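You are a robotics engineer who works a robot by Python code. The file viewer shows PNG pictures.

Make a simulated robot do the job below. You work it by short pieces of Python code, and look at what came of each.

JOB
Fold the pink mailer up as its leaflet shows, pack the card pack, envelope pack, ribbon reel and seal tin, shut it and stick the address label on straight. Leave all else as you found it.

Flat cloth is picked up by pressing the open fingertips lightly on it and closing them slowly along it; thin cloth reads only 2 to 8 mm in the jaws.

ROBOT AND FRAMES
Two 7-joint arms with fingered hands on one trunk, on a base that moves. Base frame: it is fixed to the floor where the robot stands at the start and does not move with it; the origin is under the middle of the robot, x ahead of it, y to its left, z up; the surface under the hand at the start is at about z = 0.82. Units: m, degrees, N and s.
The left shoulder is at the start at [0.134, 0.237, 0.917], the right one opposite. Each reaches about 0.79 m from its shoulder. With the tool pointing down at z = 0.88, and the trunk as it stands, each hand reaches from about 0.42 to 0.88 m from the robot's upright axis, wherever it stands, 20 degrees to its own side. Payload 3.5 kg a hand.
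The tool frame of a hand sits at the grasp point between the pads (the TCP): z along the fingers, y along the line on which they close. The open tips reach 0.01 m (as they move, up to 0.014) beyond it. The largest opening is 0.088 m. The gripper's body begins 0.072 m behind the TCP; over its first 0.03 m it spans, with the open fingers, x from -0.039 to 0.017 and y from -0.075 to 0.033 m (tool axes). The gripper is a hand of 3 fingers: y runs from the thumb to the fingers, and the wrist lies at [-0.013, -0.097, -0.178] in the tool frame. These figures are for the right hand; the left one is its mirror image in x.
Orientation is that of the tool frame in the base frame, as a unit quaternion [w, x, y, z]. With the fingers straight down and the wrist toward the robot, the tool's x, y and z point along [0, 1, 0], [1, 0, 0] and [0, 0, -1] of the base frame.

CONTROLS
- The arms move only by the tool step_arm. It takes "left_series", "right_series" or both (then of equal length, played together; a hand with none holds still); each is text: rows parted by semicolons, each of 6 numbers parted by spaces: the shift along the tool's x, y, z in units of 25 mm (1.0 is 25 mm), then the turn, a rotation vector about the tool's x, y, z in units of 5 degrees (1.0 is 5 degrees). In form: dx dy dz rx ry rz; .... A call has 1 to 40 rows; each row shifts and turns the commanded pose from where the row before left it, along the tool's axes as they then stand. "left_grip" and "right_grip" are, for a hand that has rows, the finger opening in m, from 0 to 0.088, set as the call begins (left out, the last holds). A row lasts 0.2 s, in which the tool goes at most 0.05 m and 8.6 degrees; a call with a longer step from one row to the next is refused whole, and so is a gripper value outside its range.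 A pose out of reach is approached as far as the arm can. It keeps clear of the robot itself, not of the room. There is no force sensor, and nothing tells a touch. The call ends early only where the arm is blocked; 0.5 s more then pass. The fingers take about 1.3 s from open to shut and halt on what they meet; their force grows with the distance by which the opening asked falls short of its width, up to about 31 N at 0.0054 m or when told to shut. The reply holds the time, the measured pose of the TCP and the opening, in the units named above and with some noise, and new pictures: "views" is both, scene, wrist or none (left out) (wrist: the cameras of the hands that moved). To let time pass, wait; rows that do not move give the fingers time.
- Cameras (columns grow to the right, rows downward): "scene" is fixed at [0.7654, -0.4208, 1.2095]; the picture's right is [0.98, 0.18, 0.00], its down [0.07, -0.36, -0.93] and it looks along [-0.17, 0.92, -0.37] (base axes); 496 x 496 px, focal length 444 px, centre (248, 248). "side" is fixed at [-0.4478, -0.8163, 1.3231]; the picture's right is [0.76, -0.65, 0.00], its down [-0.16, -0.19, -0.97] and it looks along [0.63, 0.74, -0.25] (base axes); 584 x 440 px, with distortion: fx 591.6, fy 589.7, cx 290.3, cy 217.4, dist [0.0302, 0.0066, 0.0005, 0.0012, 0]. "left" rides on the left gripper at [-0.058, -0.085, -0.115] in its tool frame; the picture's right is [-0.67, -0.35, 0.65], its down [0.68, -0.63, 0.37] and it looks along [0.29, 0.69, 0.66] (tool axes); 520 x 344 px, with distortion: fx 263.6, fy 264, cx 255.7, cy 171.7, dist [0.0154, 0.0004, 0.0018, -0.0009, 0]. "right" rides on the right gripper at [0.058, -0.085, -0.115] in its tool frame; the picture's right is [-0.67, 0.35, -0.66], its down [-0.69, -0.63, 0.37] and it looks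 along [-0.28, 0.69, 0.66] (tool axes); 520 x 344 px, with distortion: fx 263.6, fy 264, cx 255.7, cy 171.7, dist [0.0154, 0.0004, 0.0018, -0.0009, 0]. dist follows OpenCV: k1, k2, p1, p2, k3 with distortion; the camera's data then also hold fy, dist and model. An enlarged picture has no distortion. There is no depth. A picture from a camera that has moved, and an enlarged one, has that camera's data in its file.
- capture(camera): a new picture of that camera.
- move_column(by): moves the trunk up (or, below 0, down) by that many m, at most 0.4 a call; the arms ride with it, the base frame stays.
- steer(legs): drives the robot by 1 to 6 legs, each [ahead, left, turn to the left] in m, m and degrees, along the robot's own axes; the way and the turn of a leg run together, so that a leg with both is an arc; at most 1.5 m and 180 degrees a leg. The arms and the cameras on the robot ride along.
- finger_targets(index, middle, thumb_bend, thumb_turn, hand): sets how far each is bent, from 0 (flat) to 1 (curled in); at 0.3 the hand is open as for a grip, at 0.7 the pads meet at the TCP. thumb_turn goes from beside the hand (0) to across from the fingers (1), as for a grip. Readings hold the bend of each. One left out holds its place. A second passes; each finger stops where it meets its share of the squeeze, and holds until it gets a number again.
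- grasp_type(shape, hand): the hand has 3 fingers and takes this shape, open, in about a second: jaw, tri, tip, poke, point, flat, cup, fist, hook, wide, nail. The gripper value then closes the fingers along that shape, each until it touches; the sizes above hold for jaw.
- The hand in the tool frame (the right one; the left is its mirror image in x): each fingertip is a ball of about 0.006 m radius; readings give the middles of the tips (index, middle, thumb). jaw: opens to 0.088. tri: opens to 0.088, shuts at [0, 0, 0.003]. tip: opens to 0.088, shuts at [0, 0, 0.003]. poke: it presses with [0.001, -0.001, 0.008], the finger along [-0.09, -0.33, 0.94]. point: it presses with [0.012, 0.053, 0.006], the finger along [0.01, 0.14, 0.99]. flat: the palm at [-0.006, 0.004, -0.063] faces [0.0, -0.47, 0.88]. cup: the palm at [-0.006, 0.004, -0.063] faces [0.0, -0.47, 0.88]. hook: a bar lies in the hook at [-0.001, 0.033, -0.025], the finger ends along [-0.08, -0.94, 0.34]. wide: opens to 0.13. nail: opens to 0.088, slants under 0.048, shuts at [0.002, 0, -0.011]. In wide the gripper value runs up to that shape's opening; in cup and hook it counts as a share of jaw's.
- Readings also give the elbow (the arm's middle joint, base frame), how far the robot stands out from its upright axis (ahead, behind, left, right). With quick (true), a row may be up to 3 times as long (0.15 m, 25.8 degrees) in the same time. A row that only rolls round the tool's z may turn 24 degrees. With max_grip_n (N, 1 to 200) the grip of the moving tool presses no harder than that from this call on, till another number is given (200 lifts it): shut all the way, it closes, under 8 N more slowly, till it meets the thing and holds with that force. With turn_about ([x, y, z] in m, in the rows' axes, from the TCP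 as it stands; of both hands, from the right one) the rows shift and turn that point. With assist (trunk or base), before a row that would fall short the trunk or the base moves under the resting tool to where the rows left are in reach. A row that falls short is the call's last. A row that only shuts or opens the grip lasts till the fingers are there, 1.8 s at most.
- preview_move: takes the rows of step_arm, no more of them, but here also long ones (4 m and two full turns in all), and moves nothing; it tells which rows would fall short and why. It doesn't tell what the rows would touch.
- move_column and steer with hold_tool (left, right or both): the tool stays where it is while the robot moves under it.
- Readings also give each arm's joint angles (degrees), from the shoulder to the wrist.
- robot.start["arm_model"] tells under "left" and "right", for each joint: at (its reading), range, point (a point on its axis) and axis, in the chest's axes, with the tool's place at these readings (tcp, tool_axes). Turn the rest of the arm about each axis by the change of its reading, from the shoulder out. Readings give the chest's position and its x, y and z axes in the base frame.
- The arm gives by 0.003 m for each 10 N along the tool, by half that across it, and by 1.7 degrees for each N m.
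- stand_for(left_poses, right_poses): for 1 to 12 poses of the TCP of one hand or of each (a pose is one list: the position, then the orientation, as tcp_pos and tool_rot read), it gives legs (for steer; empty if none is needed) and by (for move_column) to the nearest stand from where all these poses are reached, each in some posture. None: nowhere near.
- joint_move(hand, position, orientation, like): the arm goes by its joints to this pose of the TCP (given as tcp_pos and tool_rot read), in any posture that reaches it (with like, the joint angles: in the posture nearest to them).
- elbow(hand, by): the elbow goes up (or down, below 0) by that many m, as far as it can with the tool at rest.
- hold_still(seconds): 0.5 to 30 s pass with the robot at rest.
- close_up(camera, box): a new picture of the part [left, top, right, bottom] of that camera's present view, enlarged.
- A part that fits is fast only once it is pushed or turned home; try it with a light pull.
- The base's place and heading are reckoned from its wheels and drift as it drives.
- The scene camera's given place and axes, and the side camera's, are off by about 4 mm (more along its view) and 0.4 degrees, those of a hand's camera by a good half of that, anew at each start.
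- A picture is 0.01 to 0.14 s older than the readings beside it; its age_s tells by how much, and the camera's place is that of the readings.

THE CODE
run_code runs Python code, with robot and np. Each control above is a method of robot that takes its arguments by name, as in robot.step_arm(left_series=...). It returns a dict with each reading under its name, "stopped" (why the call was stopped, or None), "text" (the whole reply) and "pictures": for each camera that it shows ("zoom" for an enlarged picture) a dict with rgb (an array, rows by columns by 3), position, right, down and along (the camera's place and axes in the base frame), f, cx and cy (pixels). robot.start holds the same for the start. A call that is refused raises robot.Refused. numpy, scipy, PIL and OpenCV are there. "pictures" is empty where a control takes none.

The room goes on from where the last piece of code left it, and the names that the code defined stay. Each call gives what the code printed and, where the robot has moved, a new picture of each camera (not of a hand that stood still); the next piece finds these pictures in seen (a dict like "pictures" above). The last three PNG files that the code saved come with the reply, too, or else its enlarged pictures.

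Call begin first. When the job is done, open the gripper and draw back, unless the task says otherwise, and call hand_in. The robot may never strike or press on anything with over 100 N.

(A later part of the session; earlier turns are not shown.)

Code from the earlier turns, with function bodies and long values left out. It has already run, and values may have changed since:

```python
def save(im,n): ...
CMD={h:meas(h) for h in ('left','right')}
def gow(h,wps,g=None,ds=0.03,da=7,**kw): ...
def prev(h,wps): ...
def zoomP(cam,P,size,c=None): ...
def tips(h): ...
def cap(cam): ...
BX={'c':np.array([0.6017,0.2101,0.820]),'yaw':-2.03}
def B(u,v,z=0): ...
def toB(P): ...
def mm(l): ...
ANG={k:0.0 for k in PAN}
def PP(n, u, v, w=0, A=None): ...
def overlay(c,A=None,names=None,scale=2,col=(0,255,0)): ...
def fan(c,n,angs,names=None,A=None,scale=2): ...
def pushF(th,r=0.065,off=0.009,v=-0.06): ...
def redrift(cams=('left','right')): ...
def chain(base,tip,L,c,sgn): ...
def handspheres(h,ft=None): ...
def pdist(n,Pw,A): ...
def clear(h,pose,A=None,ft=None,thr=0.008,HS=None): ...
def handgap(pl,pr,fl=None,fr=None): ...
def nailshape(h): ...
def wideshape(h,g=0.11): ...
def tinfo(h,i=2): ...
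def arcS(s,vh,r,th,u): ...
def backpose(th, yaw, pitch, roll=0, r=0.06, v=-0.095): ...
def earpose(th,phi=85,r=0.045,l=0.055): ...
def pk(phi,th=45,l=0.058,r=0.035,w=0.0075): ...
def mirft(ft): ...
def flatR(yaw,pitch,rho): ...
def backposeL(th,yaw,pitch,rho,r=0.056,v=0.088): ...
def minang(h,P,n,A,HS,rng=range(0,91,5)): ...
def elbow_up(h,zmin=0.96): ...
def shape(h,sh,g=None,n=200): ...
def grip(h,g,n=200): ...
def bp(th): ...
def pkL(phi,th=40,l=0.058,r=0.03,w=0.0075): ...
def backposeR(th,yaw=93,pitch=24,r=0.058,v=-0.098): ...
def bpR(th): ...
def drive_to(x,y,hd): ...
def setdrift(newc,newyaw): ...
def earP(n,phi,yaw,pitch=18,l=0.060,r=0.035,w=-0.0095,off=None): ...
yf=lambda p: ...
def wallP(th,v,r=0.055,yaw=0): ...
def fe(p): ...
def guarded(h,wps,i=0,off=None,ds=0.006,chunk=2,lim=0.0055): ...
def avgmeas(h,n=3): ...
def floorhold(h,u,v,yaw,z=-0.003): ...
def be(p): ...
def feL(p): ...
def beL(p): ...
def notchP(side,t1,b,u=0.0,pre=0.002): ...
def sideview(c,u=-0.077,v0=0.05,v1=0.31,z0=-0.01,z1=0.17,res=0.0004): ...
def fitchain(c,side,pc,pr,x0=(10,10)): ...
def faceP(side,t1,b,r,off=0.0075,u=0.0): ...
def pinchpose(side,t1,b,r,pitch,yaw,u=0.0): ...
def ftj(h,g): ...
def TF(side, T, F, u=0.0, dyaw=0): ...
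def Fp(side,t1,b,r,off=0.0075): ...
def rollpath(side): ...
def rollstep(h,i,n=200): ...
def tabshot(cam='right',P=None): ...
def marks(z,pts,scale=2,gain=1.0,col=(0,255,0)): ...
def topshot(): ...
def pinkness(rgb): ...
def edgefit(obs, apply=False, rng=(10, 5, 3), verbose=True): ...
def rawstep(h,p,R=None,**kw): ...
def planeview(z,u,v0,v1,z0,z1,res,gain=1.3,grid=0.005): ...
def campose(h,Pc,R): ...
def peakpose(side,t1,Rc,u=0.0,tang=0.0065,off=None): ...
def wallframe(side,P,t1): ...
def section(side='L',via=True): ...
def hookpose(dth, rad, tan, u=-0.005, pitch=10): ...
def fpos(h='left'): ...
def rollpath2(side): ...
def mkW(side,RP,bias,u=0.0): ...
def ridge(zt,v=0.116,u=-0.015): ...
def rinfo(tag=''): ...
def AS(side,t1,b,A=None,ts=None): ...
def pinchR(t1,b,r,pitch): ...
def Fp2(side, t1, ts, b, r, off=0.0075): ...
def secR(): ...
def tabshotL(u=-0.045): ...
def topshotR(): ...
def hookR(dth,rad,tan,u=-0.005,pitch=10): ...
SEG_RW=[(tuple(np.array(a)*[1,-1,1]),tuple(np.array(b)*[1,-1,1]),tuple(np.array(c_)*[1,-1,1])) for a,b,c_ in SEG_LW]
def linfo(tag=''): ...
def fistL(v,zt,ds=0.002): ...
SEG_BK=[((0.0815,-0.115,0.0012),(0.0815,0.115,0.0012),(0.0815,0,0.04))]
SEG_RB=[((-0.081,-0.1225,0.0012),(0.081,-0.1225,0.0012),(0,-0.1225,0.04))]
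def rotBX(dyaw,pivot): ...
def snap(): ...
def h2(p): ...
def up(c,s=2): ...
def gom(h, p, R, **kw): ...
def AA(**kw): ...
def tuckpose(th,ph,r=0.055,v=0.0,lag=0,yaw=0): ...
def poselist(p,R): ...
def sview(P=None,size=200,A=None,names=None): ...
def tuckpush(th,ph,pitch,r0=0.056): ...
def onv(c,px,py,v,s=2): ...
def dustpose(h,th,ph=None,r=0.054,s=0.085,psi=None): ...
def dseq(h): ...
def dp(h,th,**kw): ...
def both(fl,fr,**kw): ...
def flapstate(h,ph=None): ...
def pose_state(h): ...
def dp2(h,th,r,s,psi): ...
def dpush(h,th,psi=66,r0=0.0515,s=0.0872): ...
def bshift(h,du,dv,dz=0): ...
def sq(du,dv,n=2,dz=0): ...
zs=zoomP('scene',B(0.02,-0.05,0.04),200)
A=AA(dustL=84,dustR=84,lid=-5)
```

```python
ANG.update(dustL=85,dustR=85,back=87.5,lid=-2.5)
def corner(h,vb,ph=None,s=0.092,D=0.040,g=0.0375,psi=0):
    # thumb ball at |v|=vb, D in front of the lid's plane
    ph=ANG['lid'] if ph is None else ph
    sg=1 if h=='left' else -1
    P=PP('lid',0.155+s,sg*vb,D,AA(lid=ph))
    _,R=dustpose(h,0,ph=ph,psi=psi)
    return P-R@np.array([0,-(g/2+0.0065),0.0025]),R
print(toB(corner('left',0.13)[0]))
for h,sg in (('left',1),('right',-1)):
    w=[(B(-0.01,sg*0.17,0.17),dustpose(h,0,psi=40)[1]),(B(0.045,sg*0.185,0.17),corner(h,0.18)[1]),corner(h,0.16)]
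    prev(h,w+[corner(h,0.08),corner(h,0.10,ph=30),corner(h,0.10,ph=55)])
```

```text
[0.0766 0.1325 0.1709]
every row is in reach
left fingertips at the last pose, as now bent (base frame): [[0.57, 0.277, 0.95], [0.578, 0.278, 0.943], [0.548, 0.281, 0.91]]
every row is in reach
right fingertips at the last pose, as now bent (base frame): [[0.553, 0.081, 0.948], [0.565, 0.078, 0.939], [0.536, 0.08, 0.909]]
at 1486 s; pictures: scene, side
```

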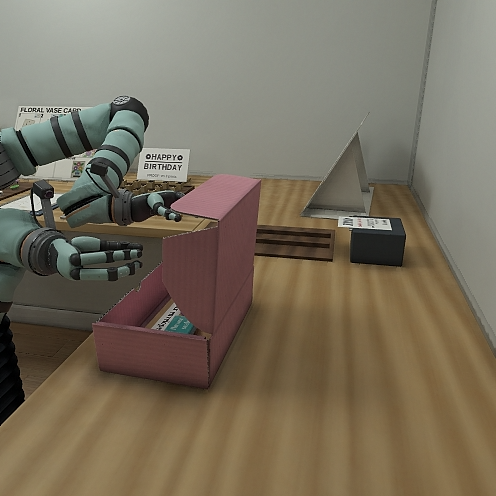

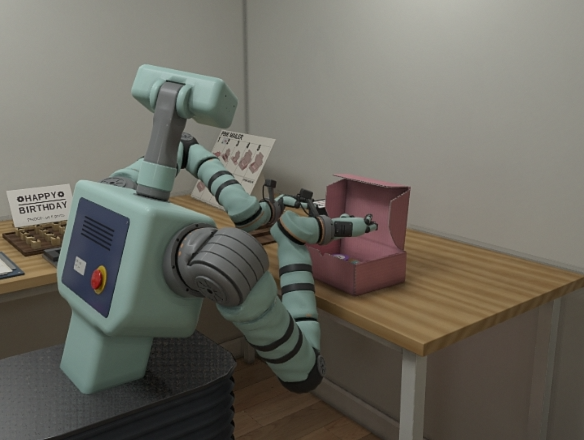

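```python
for h,sg in (('left',1),('right',-1)):
    w=[(B(-0.012,sg*0.175,0.172),dustpose(h,0,psi=45)[1]),(B(0.045,sg*0.19,0.172),corner(h,0.18)[1]),corner(h,0.15)]
    gow(h,w[:1],ds=0.02,da=5)
    shape(h,'jaw',0.0375)
    gow(h,w[1:],ds=0.02,da=6)
print([toB(t) for t in tips('left')],[toB(t) for t in tips('right')])
save(sview(A=ANG,names=['lid','tuck','sideR','dustR']),'b.png')
save(np.vstack([overlay(cap('left'),ANG,['lid','tuck','dustL','sideL']),overlay(cap('right'),ANG,['lid','tuck','dustR','sideR'])]),'c.png')
```

```text
left p [0.5597 0.3539 0.9938] err mm [-0.7 -0.8  1.8] deg [ 0.1  0.2 -0.1] w 0.0319 q [107.0, 86.4, -99.2, 130.3, 154.5, 64.7, 6.2] elb [0.2293, 0.6525, 1.1059]
clock 1488.2 trunk [-0.115, 0.339] base [-0.0601, 0.1783, -1.4]
left p [0.6471 0.3265 0.9928] err mm [-0.3 -0.2  1.9] deg [ 0.   0.1 -0.2] w 0.0377 q [63.6, 48.6, -16.6, 74.5, 129.6, -50.9, 51.7] elb [0.291, 0.5785, 0.9078]
clock 1493.7 trunk [-0.115, 0.339] base [-0.0601, 0.1783, -1.4]
right p [0.5392 0.005  0.9915] err mm [ 0.6 -0.3 -0.5] deg [0.  0.1 0.2] w 0.0286 q [42.0, 25.8, -6.0, 132.0, 24.4, -82.4, 140.7] elb [0.2038, -0.1659, 0.7794]
clock 1495.2 trunk [-0.115, 0.339] base [-0.0601, 0.1783, -1.4]
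right p [0.6289 0.023  0.9888] err mm [ 0.5  0.7 -2.1] deg [ 0.1 -0.3  0.1] w 0.0359 q [59.4, 45.9, -14.3, 84.6, 111.7, -43.6, 63.5] elb [0.2608, -0.2297, 0.8841]
clock 1500.3 trunk [-0.115, 0.339] base [-0.0601, 0.1783, -1.4]
[array([0.1019, 0.1491, 0.1746]), array([0.101 , 0.1476, 0.1615]), array([0.0528, 0.1497, 0.1748])] [array([ 0.1021, -0.1481,  0.1718]), array([ 0.1008, -0.1474,  0.1578]), array([ 0.0518, -0.1482,  0.1702])]
at 1500 s; pictures: scene, right, left, side, b.png, c.png
```

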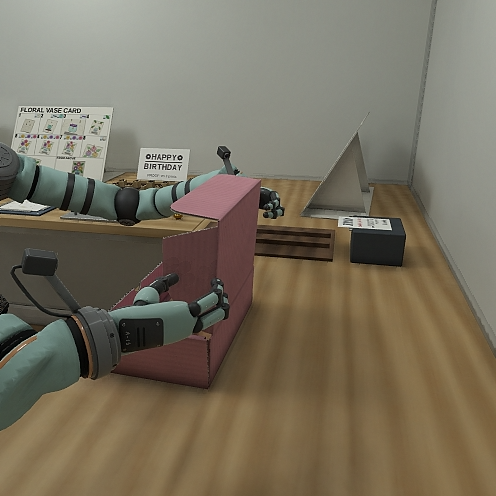

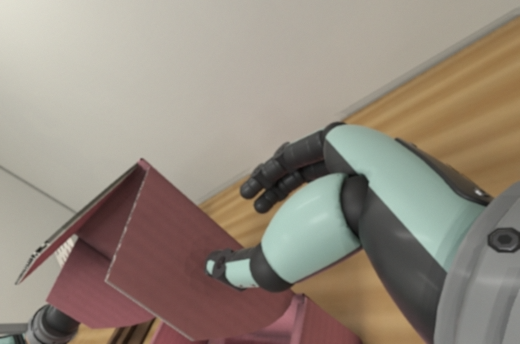

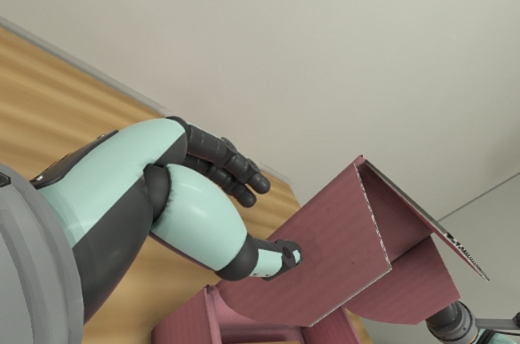

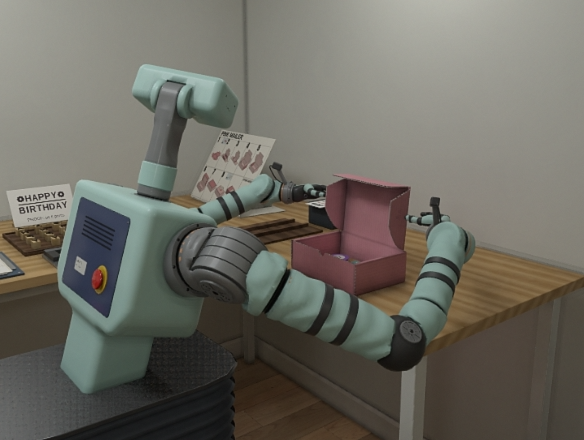

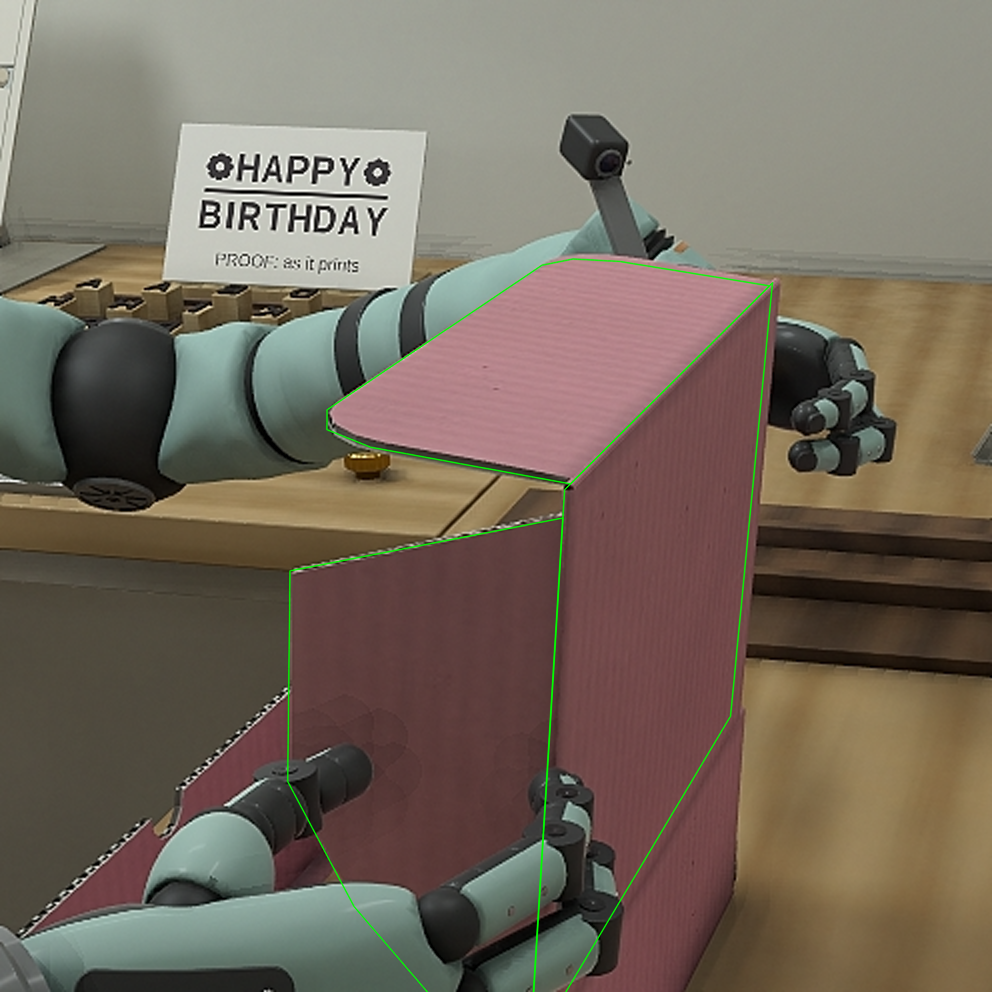

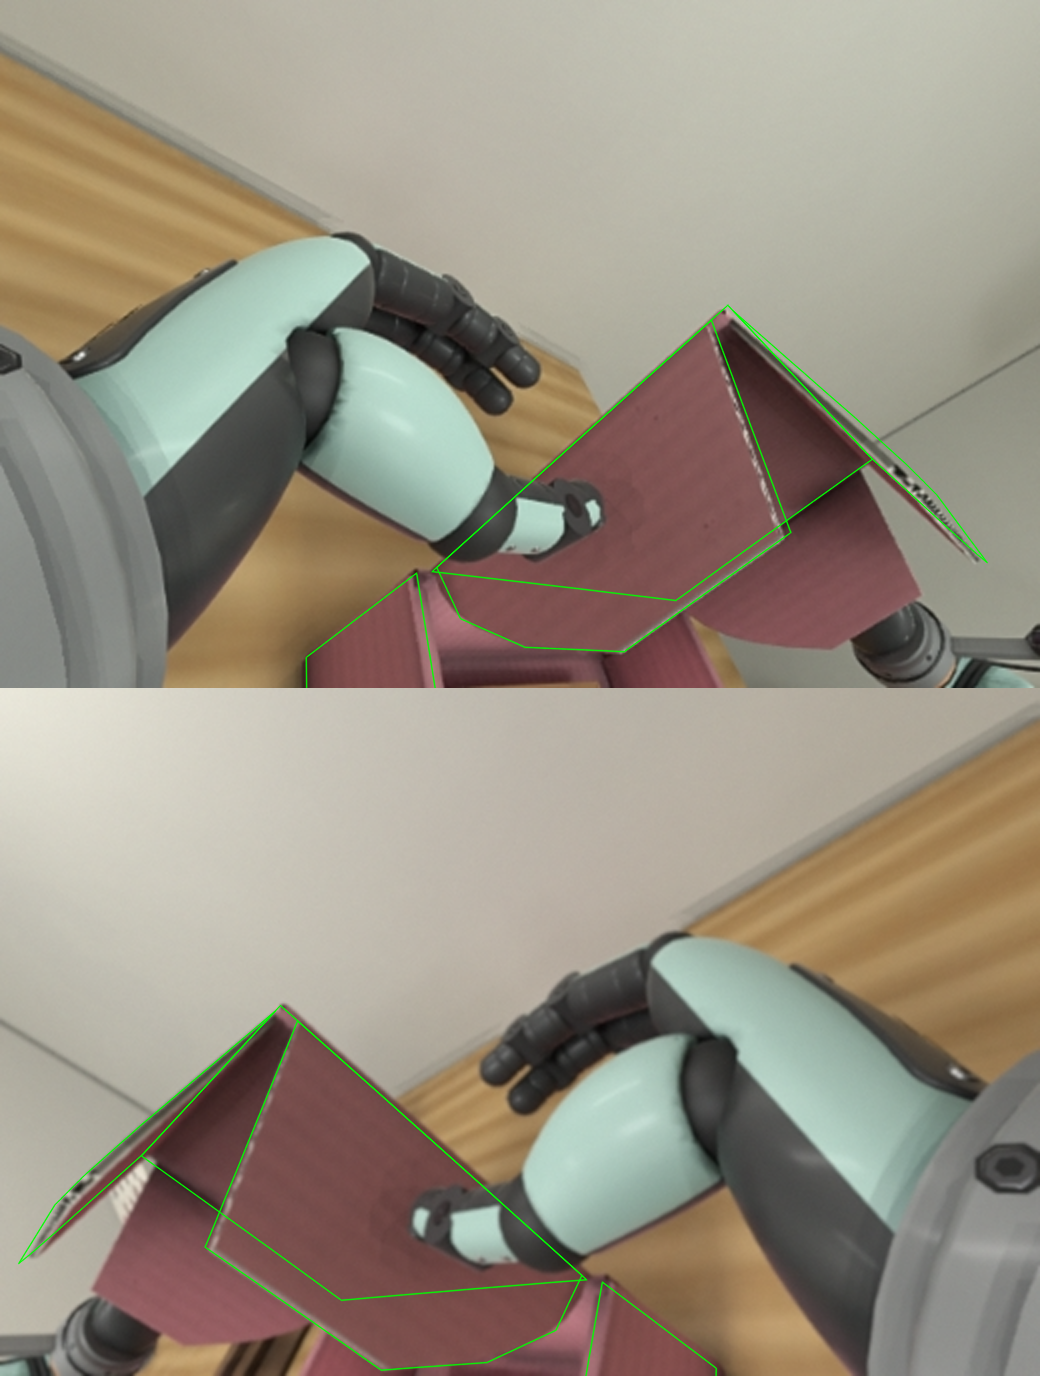

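```python
vs=[0.14,0.132,0.126,0.121,0.116,0.111,0.106,0.101,0.096]
both([corner('left',v,D=0.0385) for v in vs],[corner('right',v,D=0.0385) for v in vs])
print([toB(t) for t in tips('left')],[toB(t) for t in tips('right')])
A=AA(dustL=120,dustR=120)
save(sview(A=A,names=['lid','tuck','sideR','dustR']),'b.png')
save(np.vstack([overlay(cap('left'),A,['lid','tuck','dustL','sideL']),overlay(cap('right'),A,['lid','tuck','dustR','sideR'])]),'c.png')
```

```text
left p [0.6456 0.2711 0.9927] err mm [ 0.1 -1.6  2. ] deg [ 0.   0.2 -0. ] w 0.0376 q [65.9, 45.8, -21.7, 78.1, 121.6, -43.3, 56.0] elb [0.3001, 0.5609, 0.9048]
right p [0.6349 0.0756 0.9911] err mm [ 1.6 -0.5  0.4] deg [ 0.1 -0.3  0.1] w 0.0377 q [63.3, 42.7, -20.1, 85.4, 101.9, -37.9, 70.0] elb [0.2767, -0.2104, 0.8852]
clock 1502.5 trunk [-0.115, 0.339] base [-0.0601, 0.1783, -1.4]
[array([0.1023, 0.0952, 0.1748]), array([0.1014, 0.0937, 0.1617]), array([0.0526, 0.094 , 0.1752])] [array([ 0.1048, -0.0952,  0.1741]), array([ 0.1035, -0.0945,  0.1601]), array([ 0.055 , -0.0971,  0.172 ])]
at 1503 s; pictures: scene, right, left, side, b.png, c.png
```

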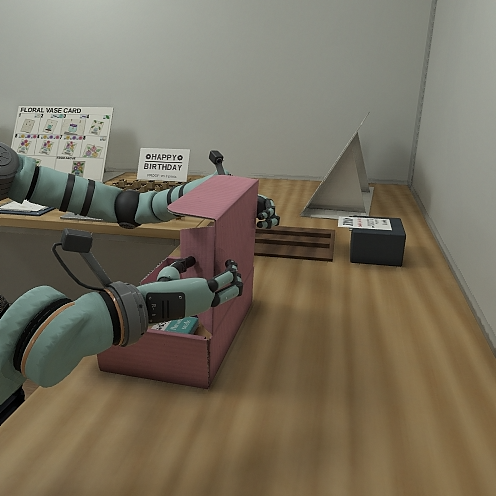

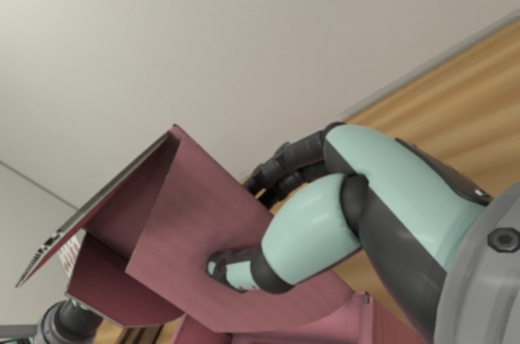

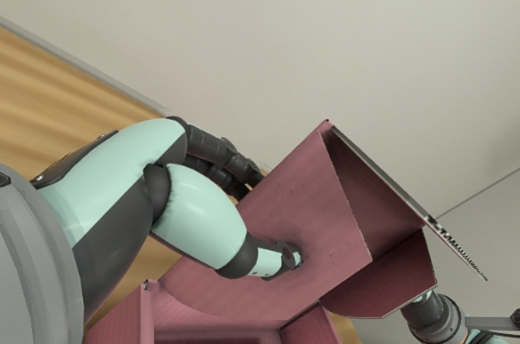

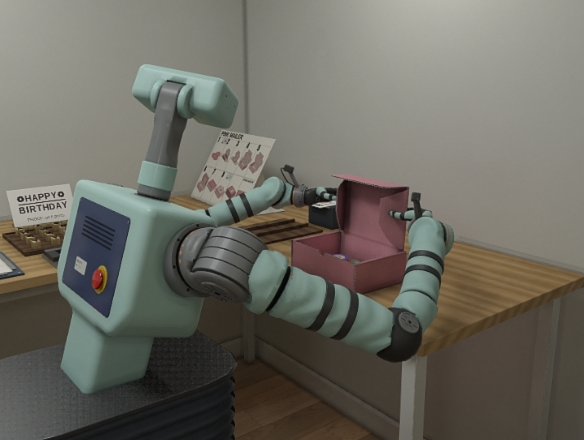

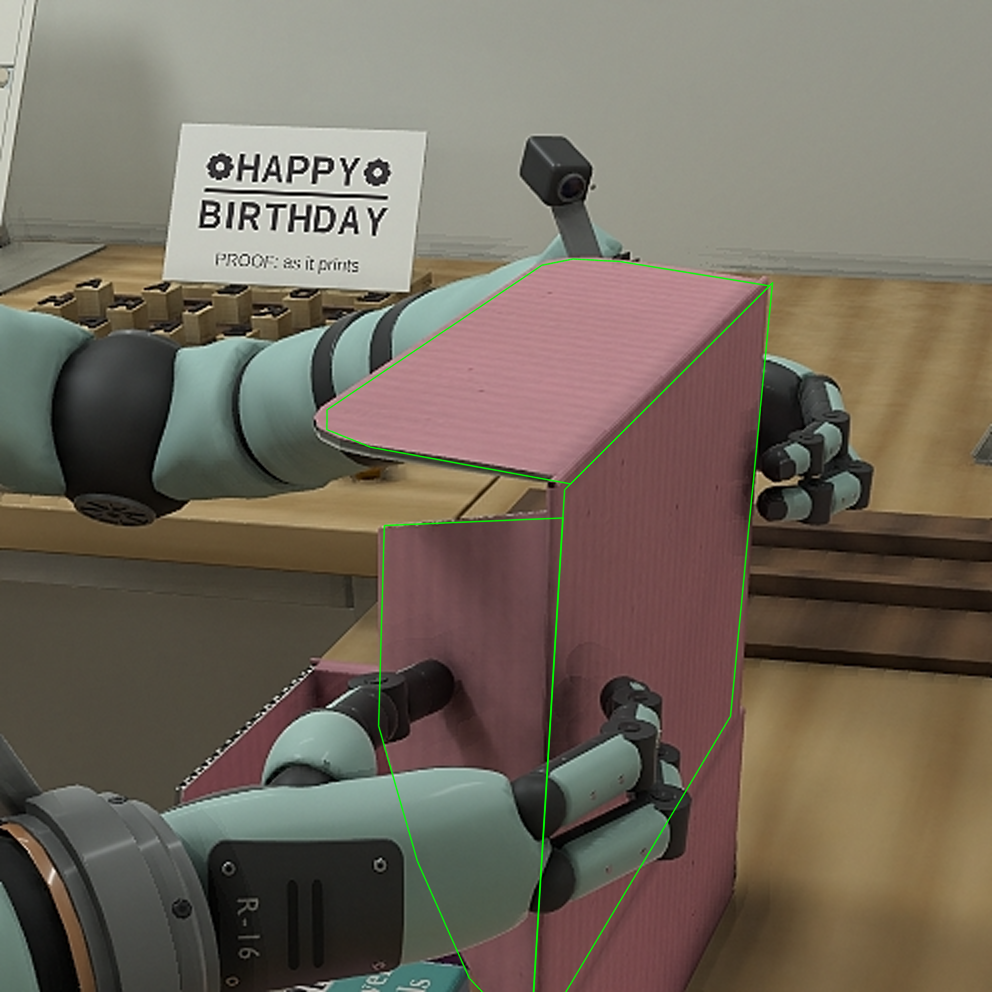

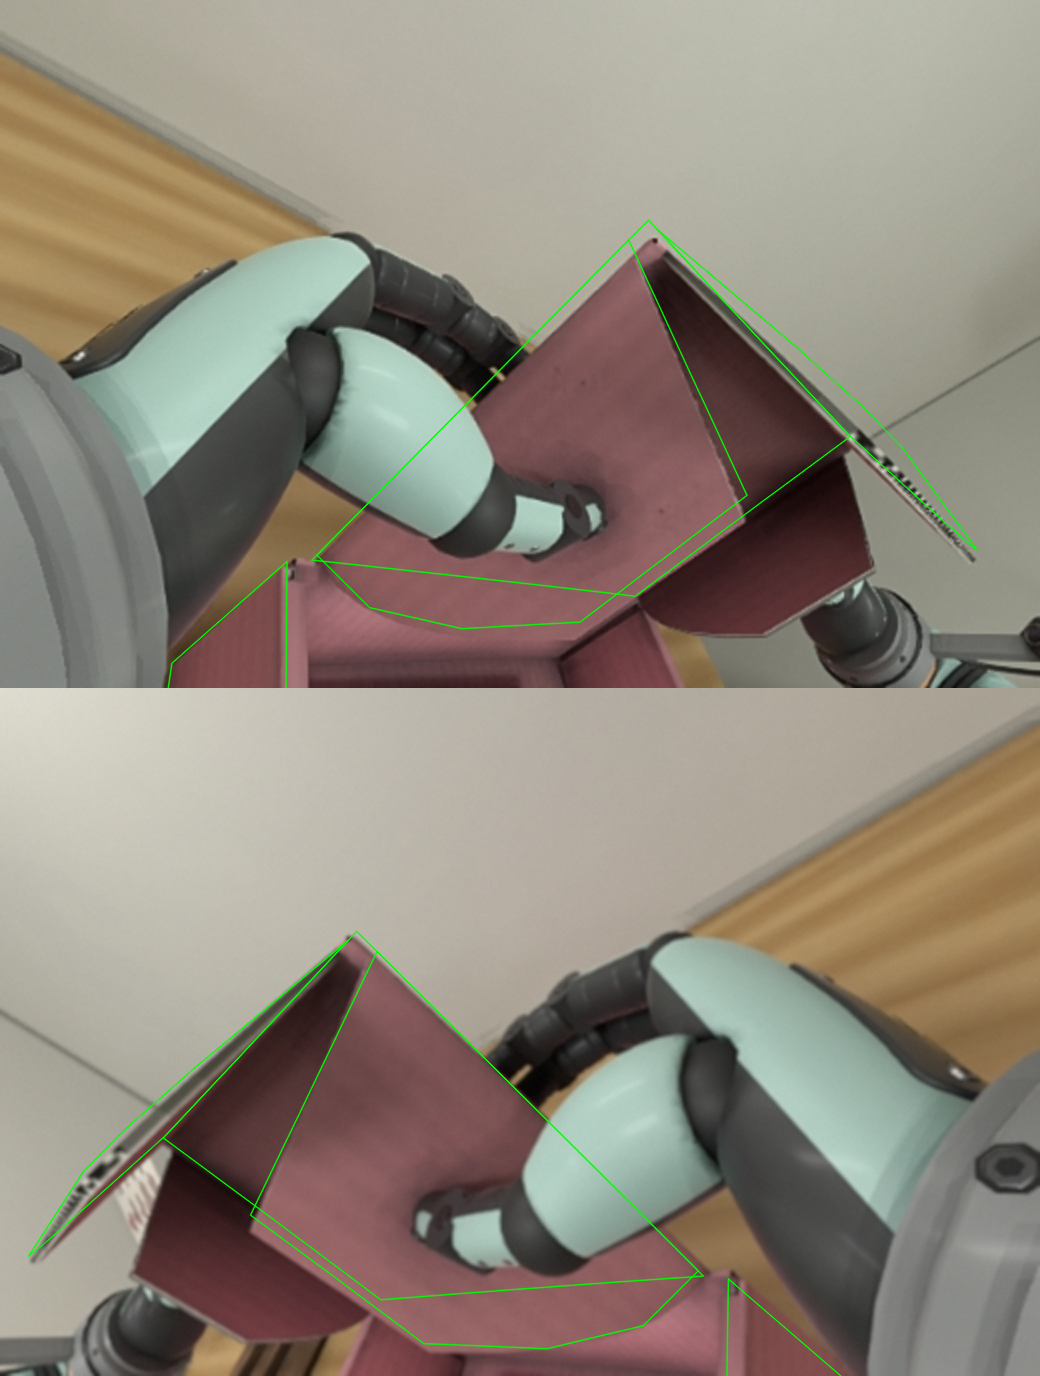

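```python
both([corner('left',v+0.001,D=0.0375) for v in (0.093,0.0895)],[corner('right',v-0.0005,D=0.0385) for v in (0.093,0.0895)])
print([toB(t) for t in tips('left')],[toB(t) for t in tips('right')])
z=zoomP('scene',B(0.07,-0.09,0.20),90); zq=z
save(fan(z,'dustR',[125,130,135],['dustR','lid'],AA(lid=-1.0)),'a.png')
cl=cap('left'); cr=cap('right')
save(np.vstack([fan(cl,'dustL',[125,130,135],['dustL','lid'],AA(lid=-1.0)),fan(cr,'dustR',[125,130,135],['dustR','lid'],AA(lid=-1.0))]),'c.png')
```

```text
left p [0.6459 0.266  0.9927] err mm [-0.3 -1.2  2.1] deg [ 0.   0.2 -0. ] w 0.0385 q [66.4, 45.3, -22.2, 78.0, 120.8, -42.7, 56.3] elb [0.3059, 0.5596, 0.9037]
right p [0.6339 0.0814 0.9894] err mm [ 0.2 -1.7 -1.3] deg [ 0.1 -0.1  0.1] w 0.0387 q [63.7, 42.2, -20.9, 85.6, 100.5, -37.2, 71.0] elb [0.2825, -0.2076, 0.8855]
clock 1503.4 trunk [-0.115, 0.339] base [-0.0601, 0.1783, -1.4]
[array([0.103 , 0.0901, 0.1748]), array([0.1021, 0.0886, 0.1617]), array([0.0524, 0.0899, 0.1747])] [array([ 0.1035, -0.0895,  0.1723]), array([ 0.1021, -0.0888,  0.1583]), array([ 0.0536, -0.0903,  0.1715])]
at 1503 s; pictures: scene, right, left, side, a.png, c.png
```

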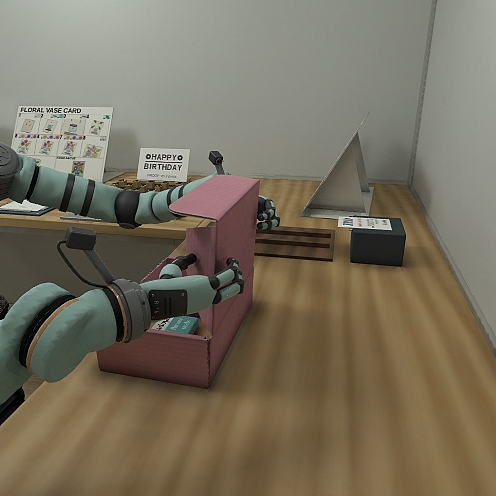

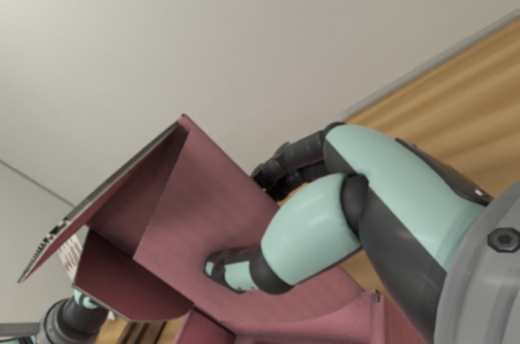

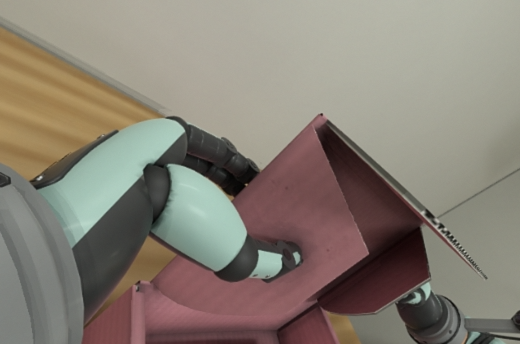

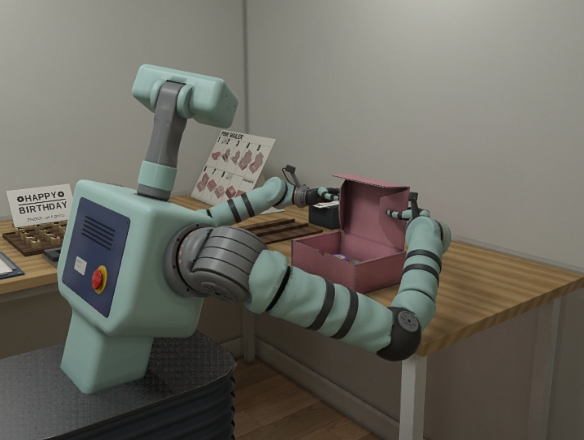

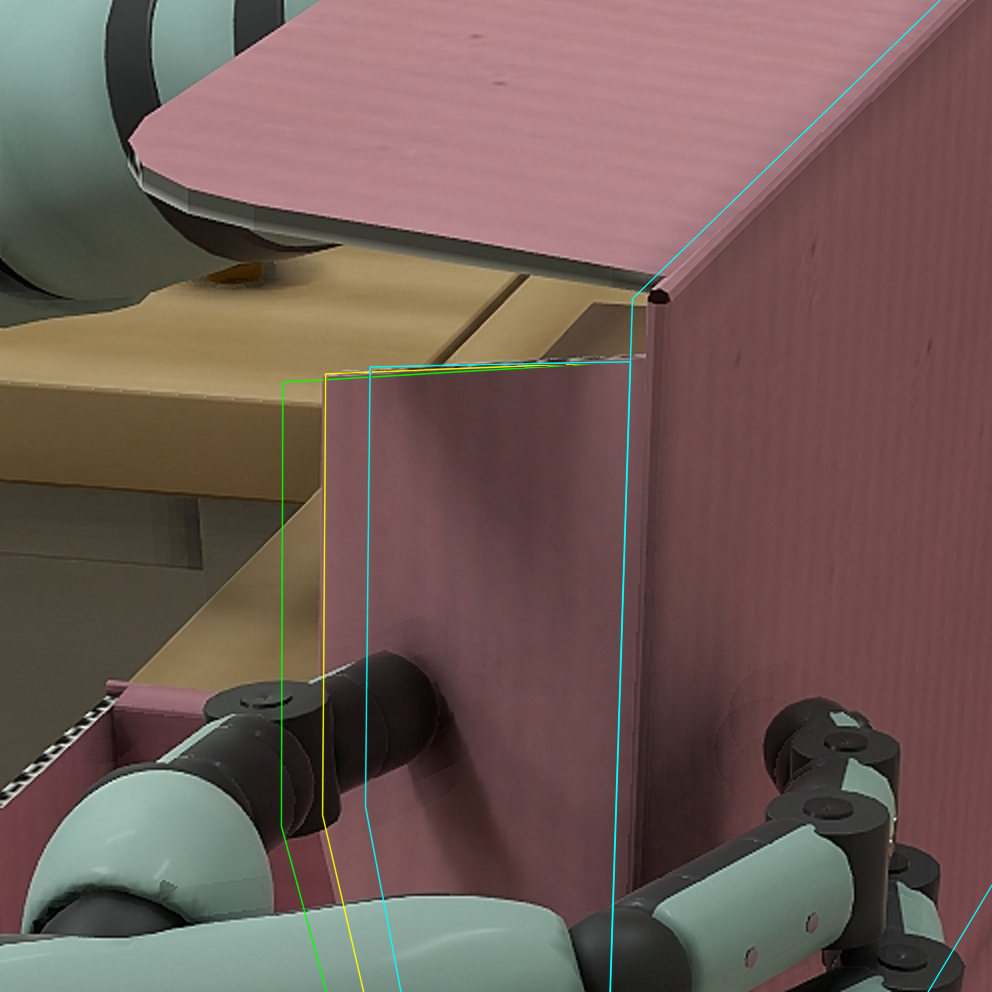

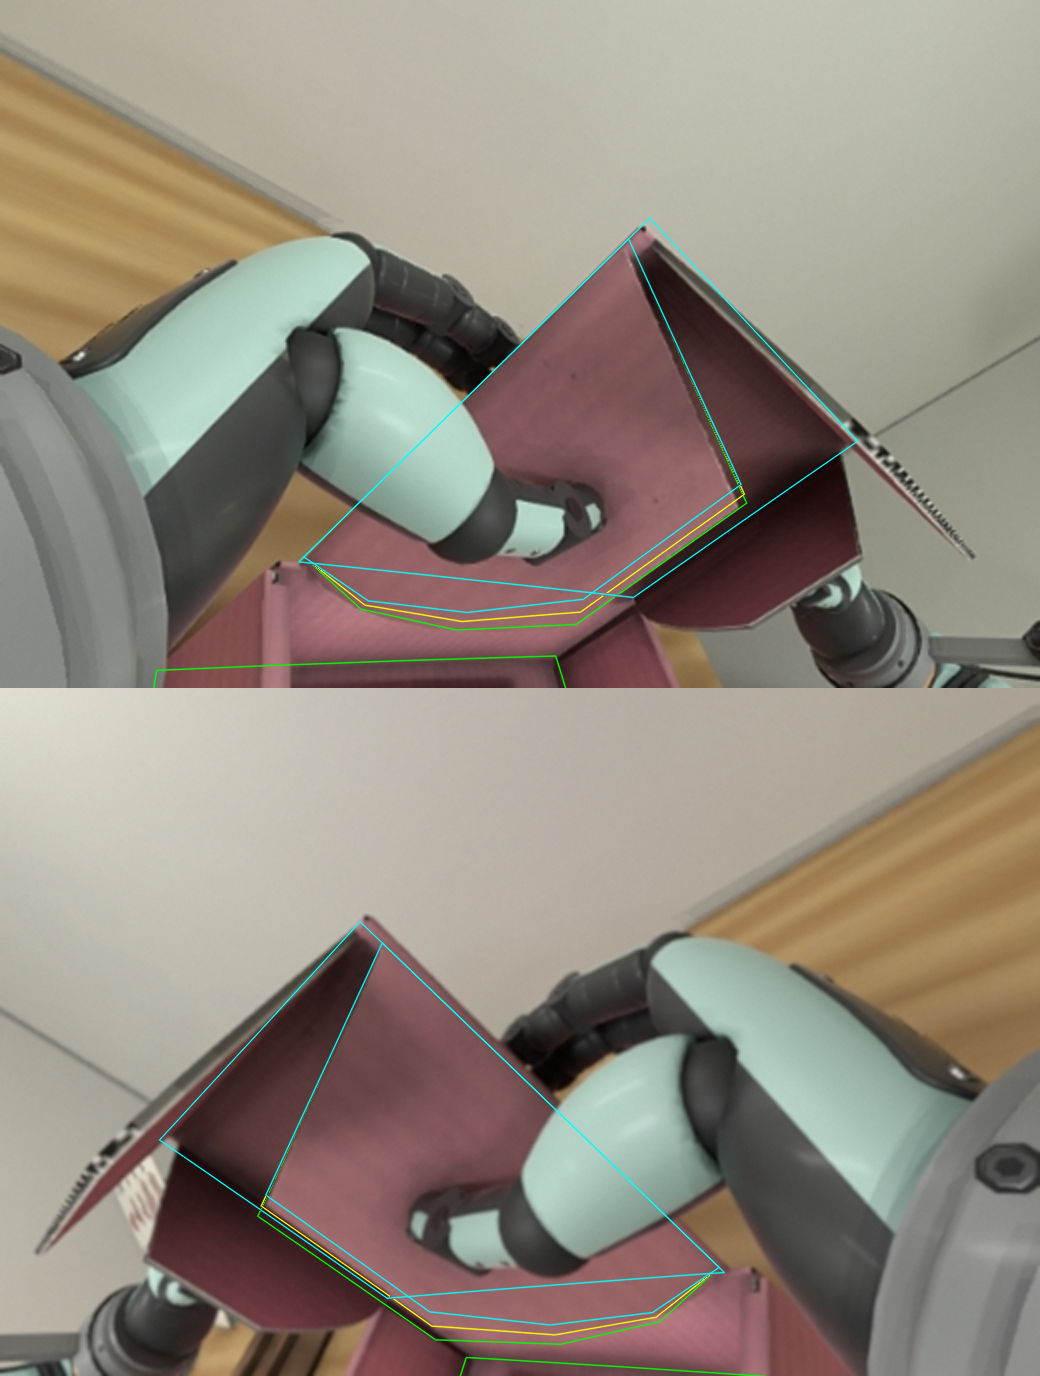

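```python
both([corner('left',v+0.001,D=0.0385) for v in (0.0865,0.0835)],[corner('right',v-0.0005,D=0.039) for v in (0.0865,0.0835)])
print([toB(t) for t in tips('left')],[toB(t) for t in tips('right')])
z=zoomP('scene',B(0.07,-0.09,0.20),90); zq=z
save(fan(z,'dustR',[125,130,135],['dustR','lid'],AA(lid=-2.0)),'a.png')
vs=[0.089,0.095,0.101,0.107,0.113,0.119,0.125,0.131]
both([corner('left',v+0.001,D=0.0385) for v in vs],[corner('right',v-0.0005,D=0.039) for v in vs])
z=zoomP('scene',B(0.07,-0.09,0.20),90); zq=z
save(fan(z,'dustR',[85,90,95],['dustR','lid'],AA(lid=-2.5)),'b.png')
cl=cap('left'); cr=cap('right')
save(np.vstack([fan(cl,'dustL',[85,90,95],['dustL','lid'],AA(lid=-2.5)),fan(cr,'dustR',[85,90,95],['dustR','lid'],AA(lid=-2.5))]),'c.png')
```

```text
left p [0.6426 0.2606 0.9915] err mm [-2.2 -0.6  0.8] deg [ 0.   0.2 -0. ] w 0.0377 q [66.5, 45.3, -23.0, 78.9, 119.6, -41.6, 57.2] elb [0.3023, 0.5561, 0.9076]
right p [0.6335 0.0887 0.9906] err mm [-0.1 -0.4 -0.2] deg [ 0.1 -0.1  0.1] w 0.0387 q [64.1, 41.8, -21.5, 85.7, 99.1, -36.6, 72.0] elb [0.2819, -0.2045, 0.8847]
clock 1504.3 trunk [-0.115, 0.339] base [-0.0601, 0.1783, -1.4]
[array([0.1   , 0.0845, 0.1736]), array([0.0991, 0.083 , 0.1605]), array([0.051 , 0.0832, 0.1729])] [array([ 0.1026, -0.0823,  0.1735]), array([ 0.1012, -0.0815,  0.1595]), array([ 0.0521, -0.0833,  0.1736])]
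left p [0.6461 0.3075 0.9922] err mm [-1.7 -1.1  1.5] deg [ 0. -0. -0.] w 0.0376 q [64.3, 47.4, -18.0, 75.8, 126.4, -48.4, 53.4] elb [0.2923, 0.5729, 0.9057]
right p [0.6312 0.0418 0.9903] err mm [ 0.6  0.1 -0.5] deg [ 0.1 -0.   0.1] w 0.0377 q [60.9, 45.0, -16.6, 85.1, 108.2, -41.2, 65.9] elb [0.2672, -0.2264, 0.8886]
clock 1506.8 trunk [-0.115, 0.339] base [-0.0601, 0.1783, -1.4]
at 1507 s; pictures: scene, right, left, side, a.png, b.png, c.png
```

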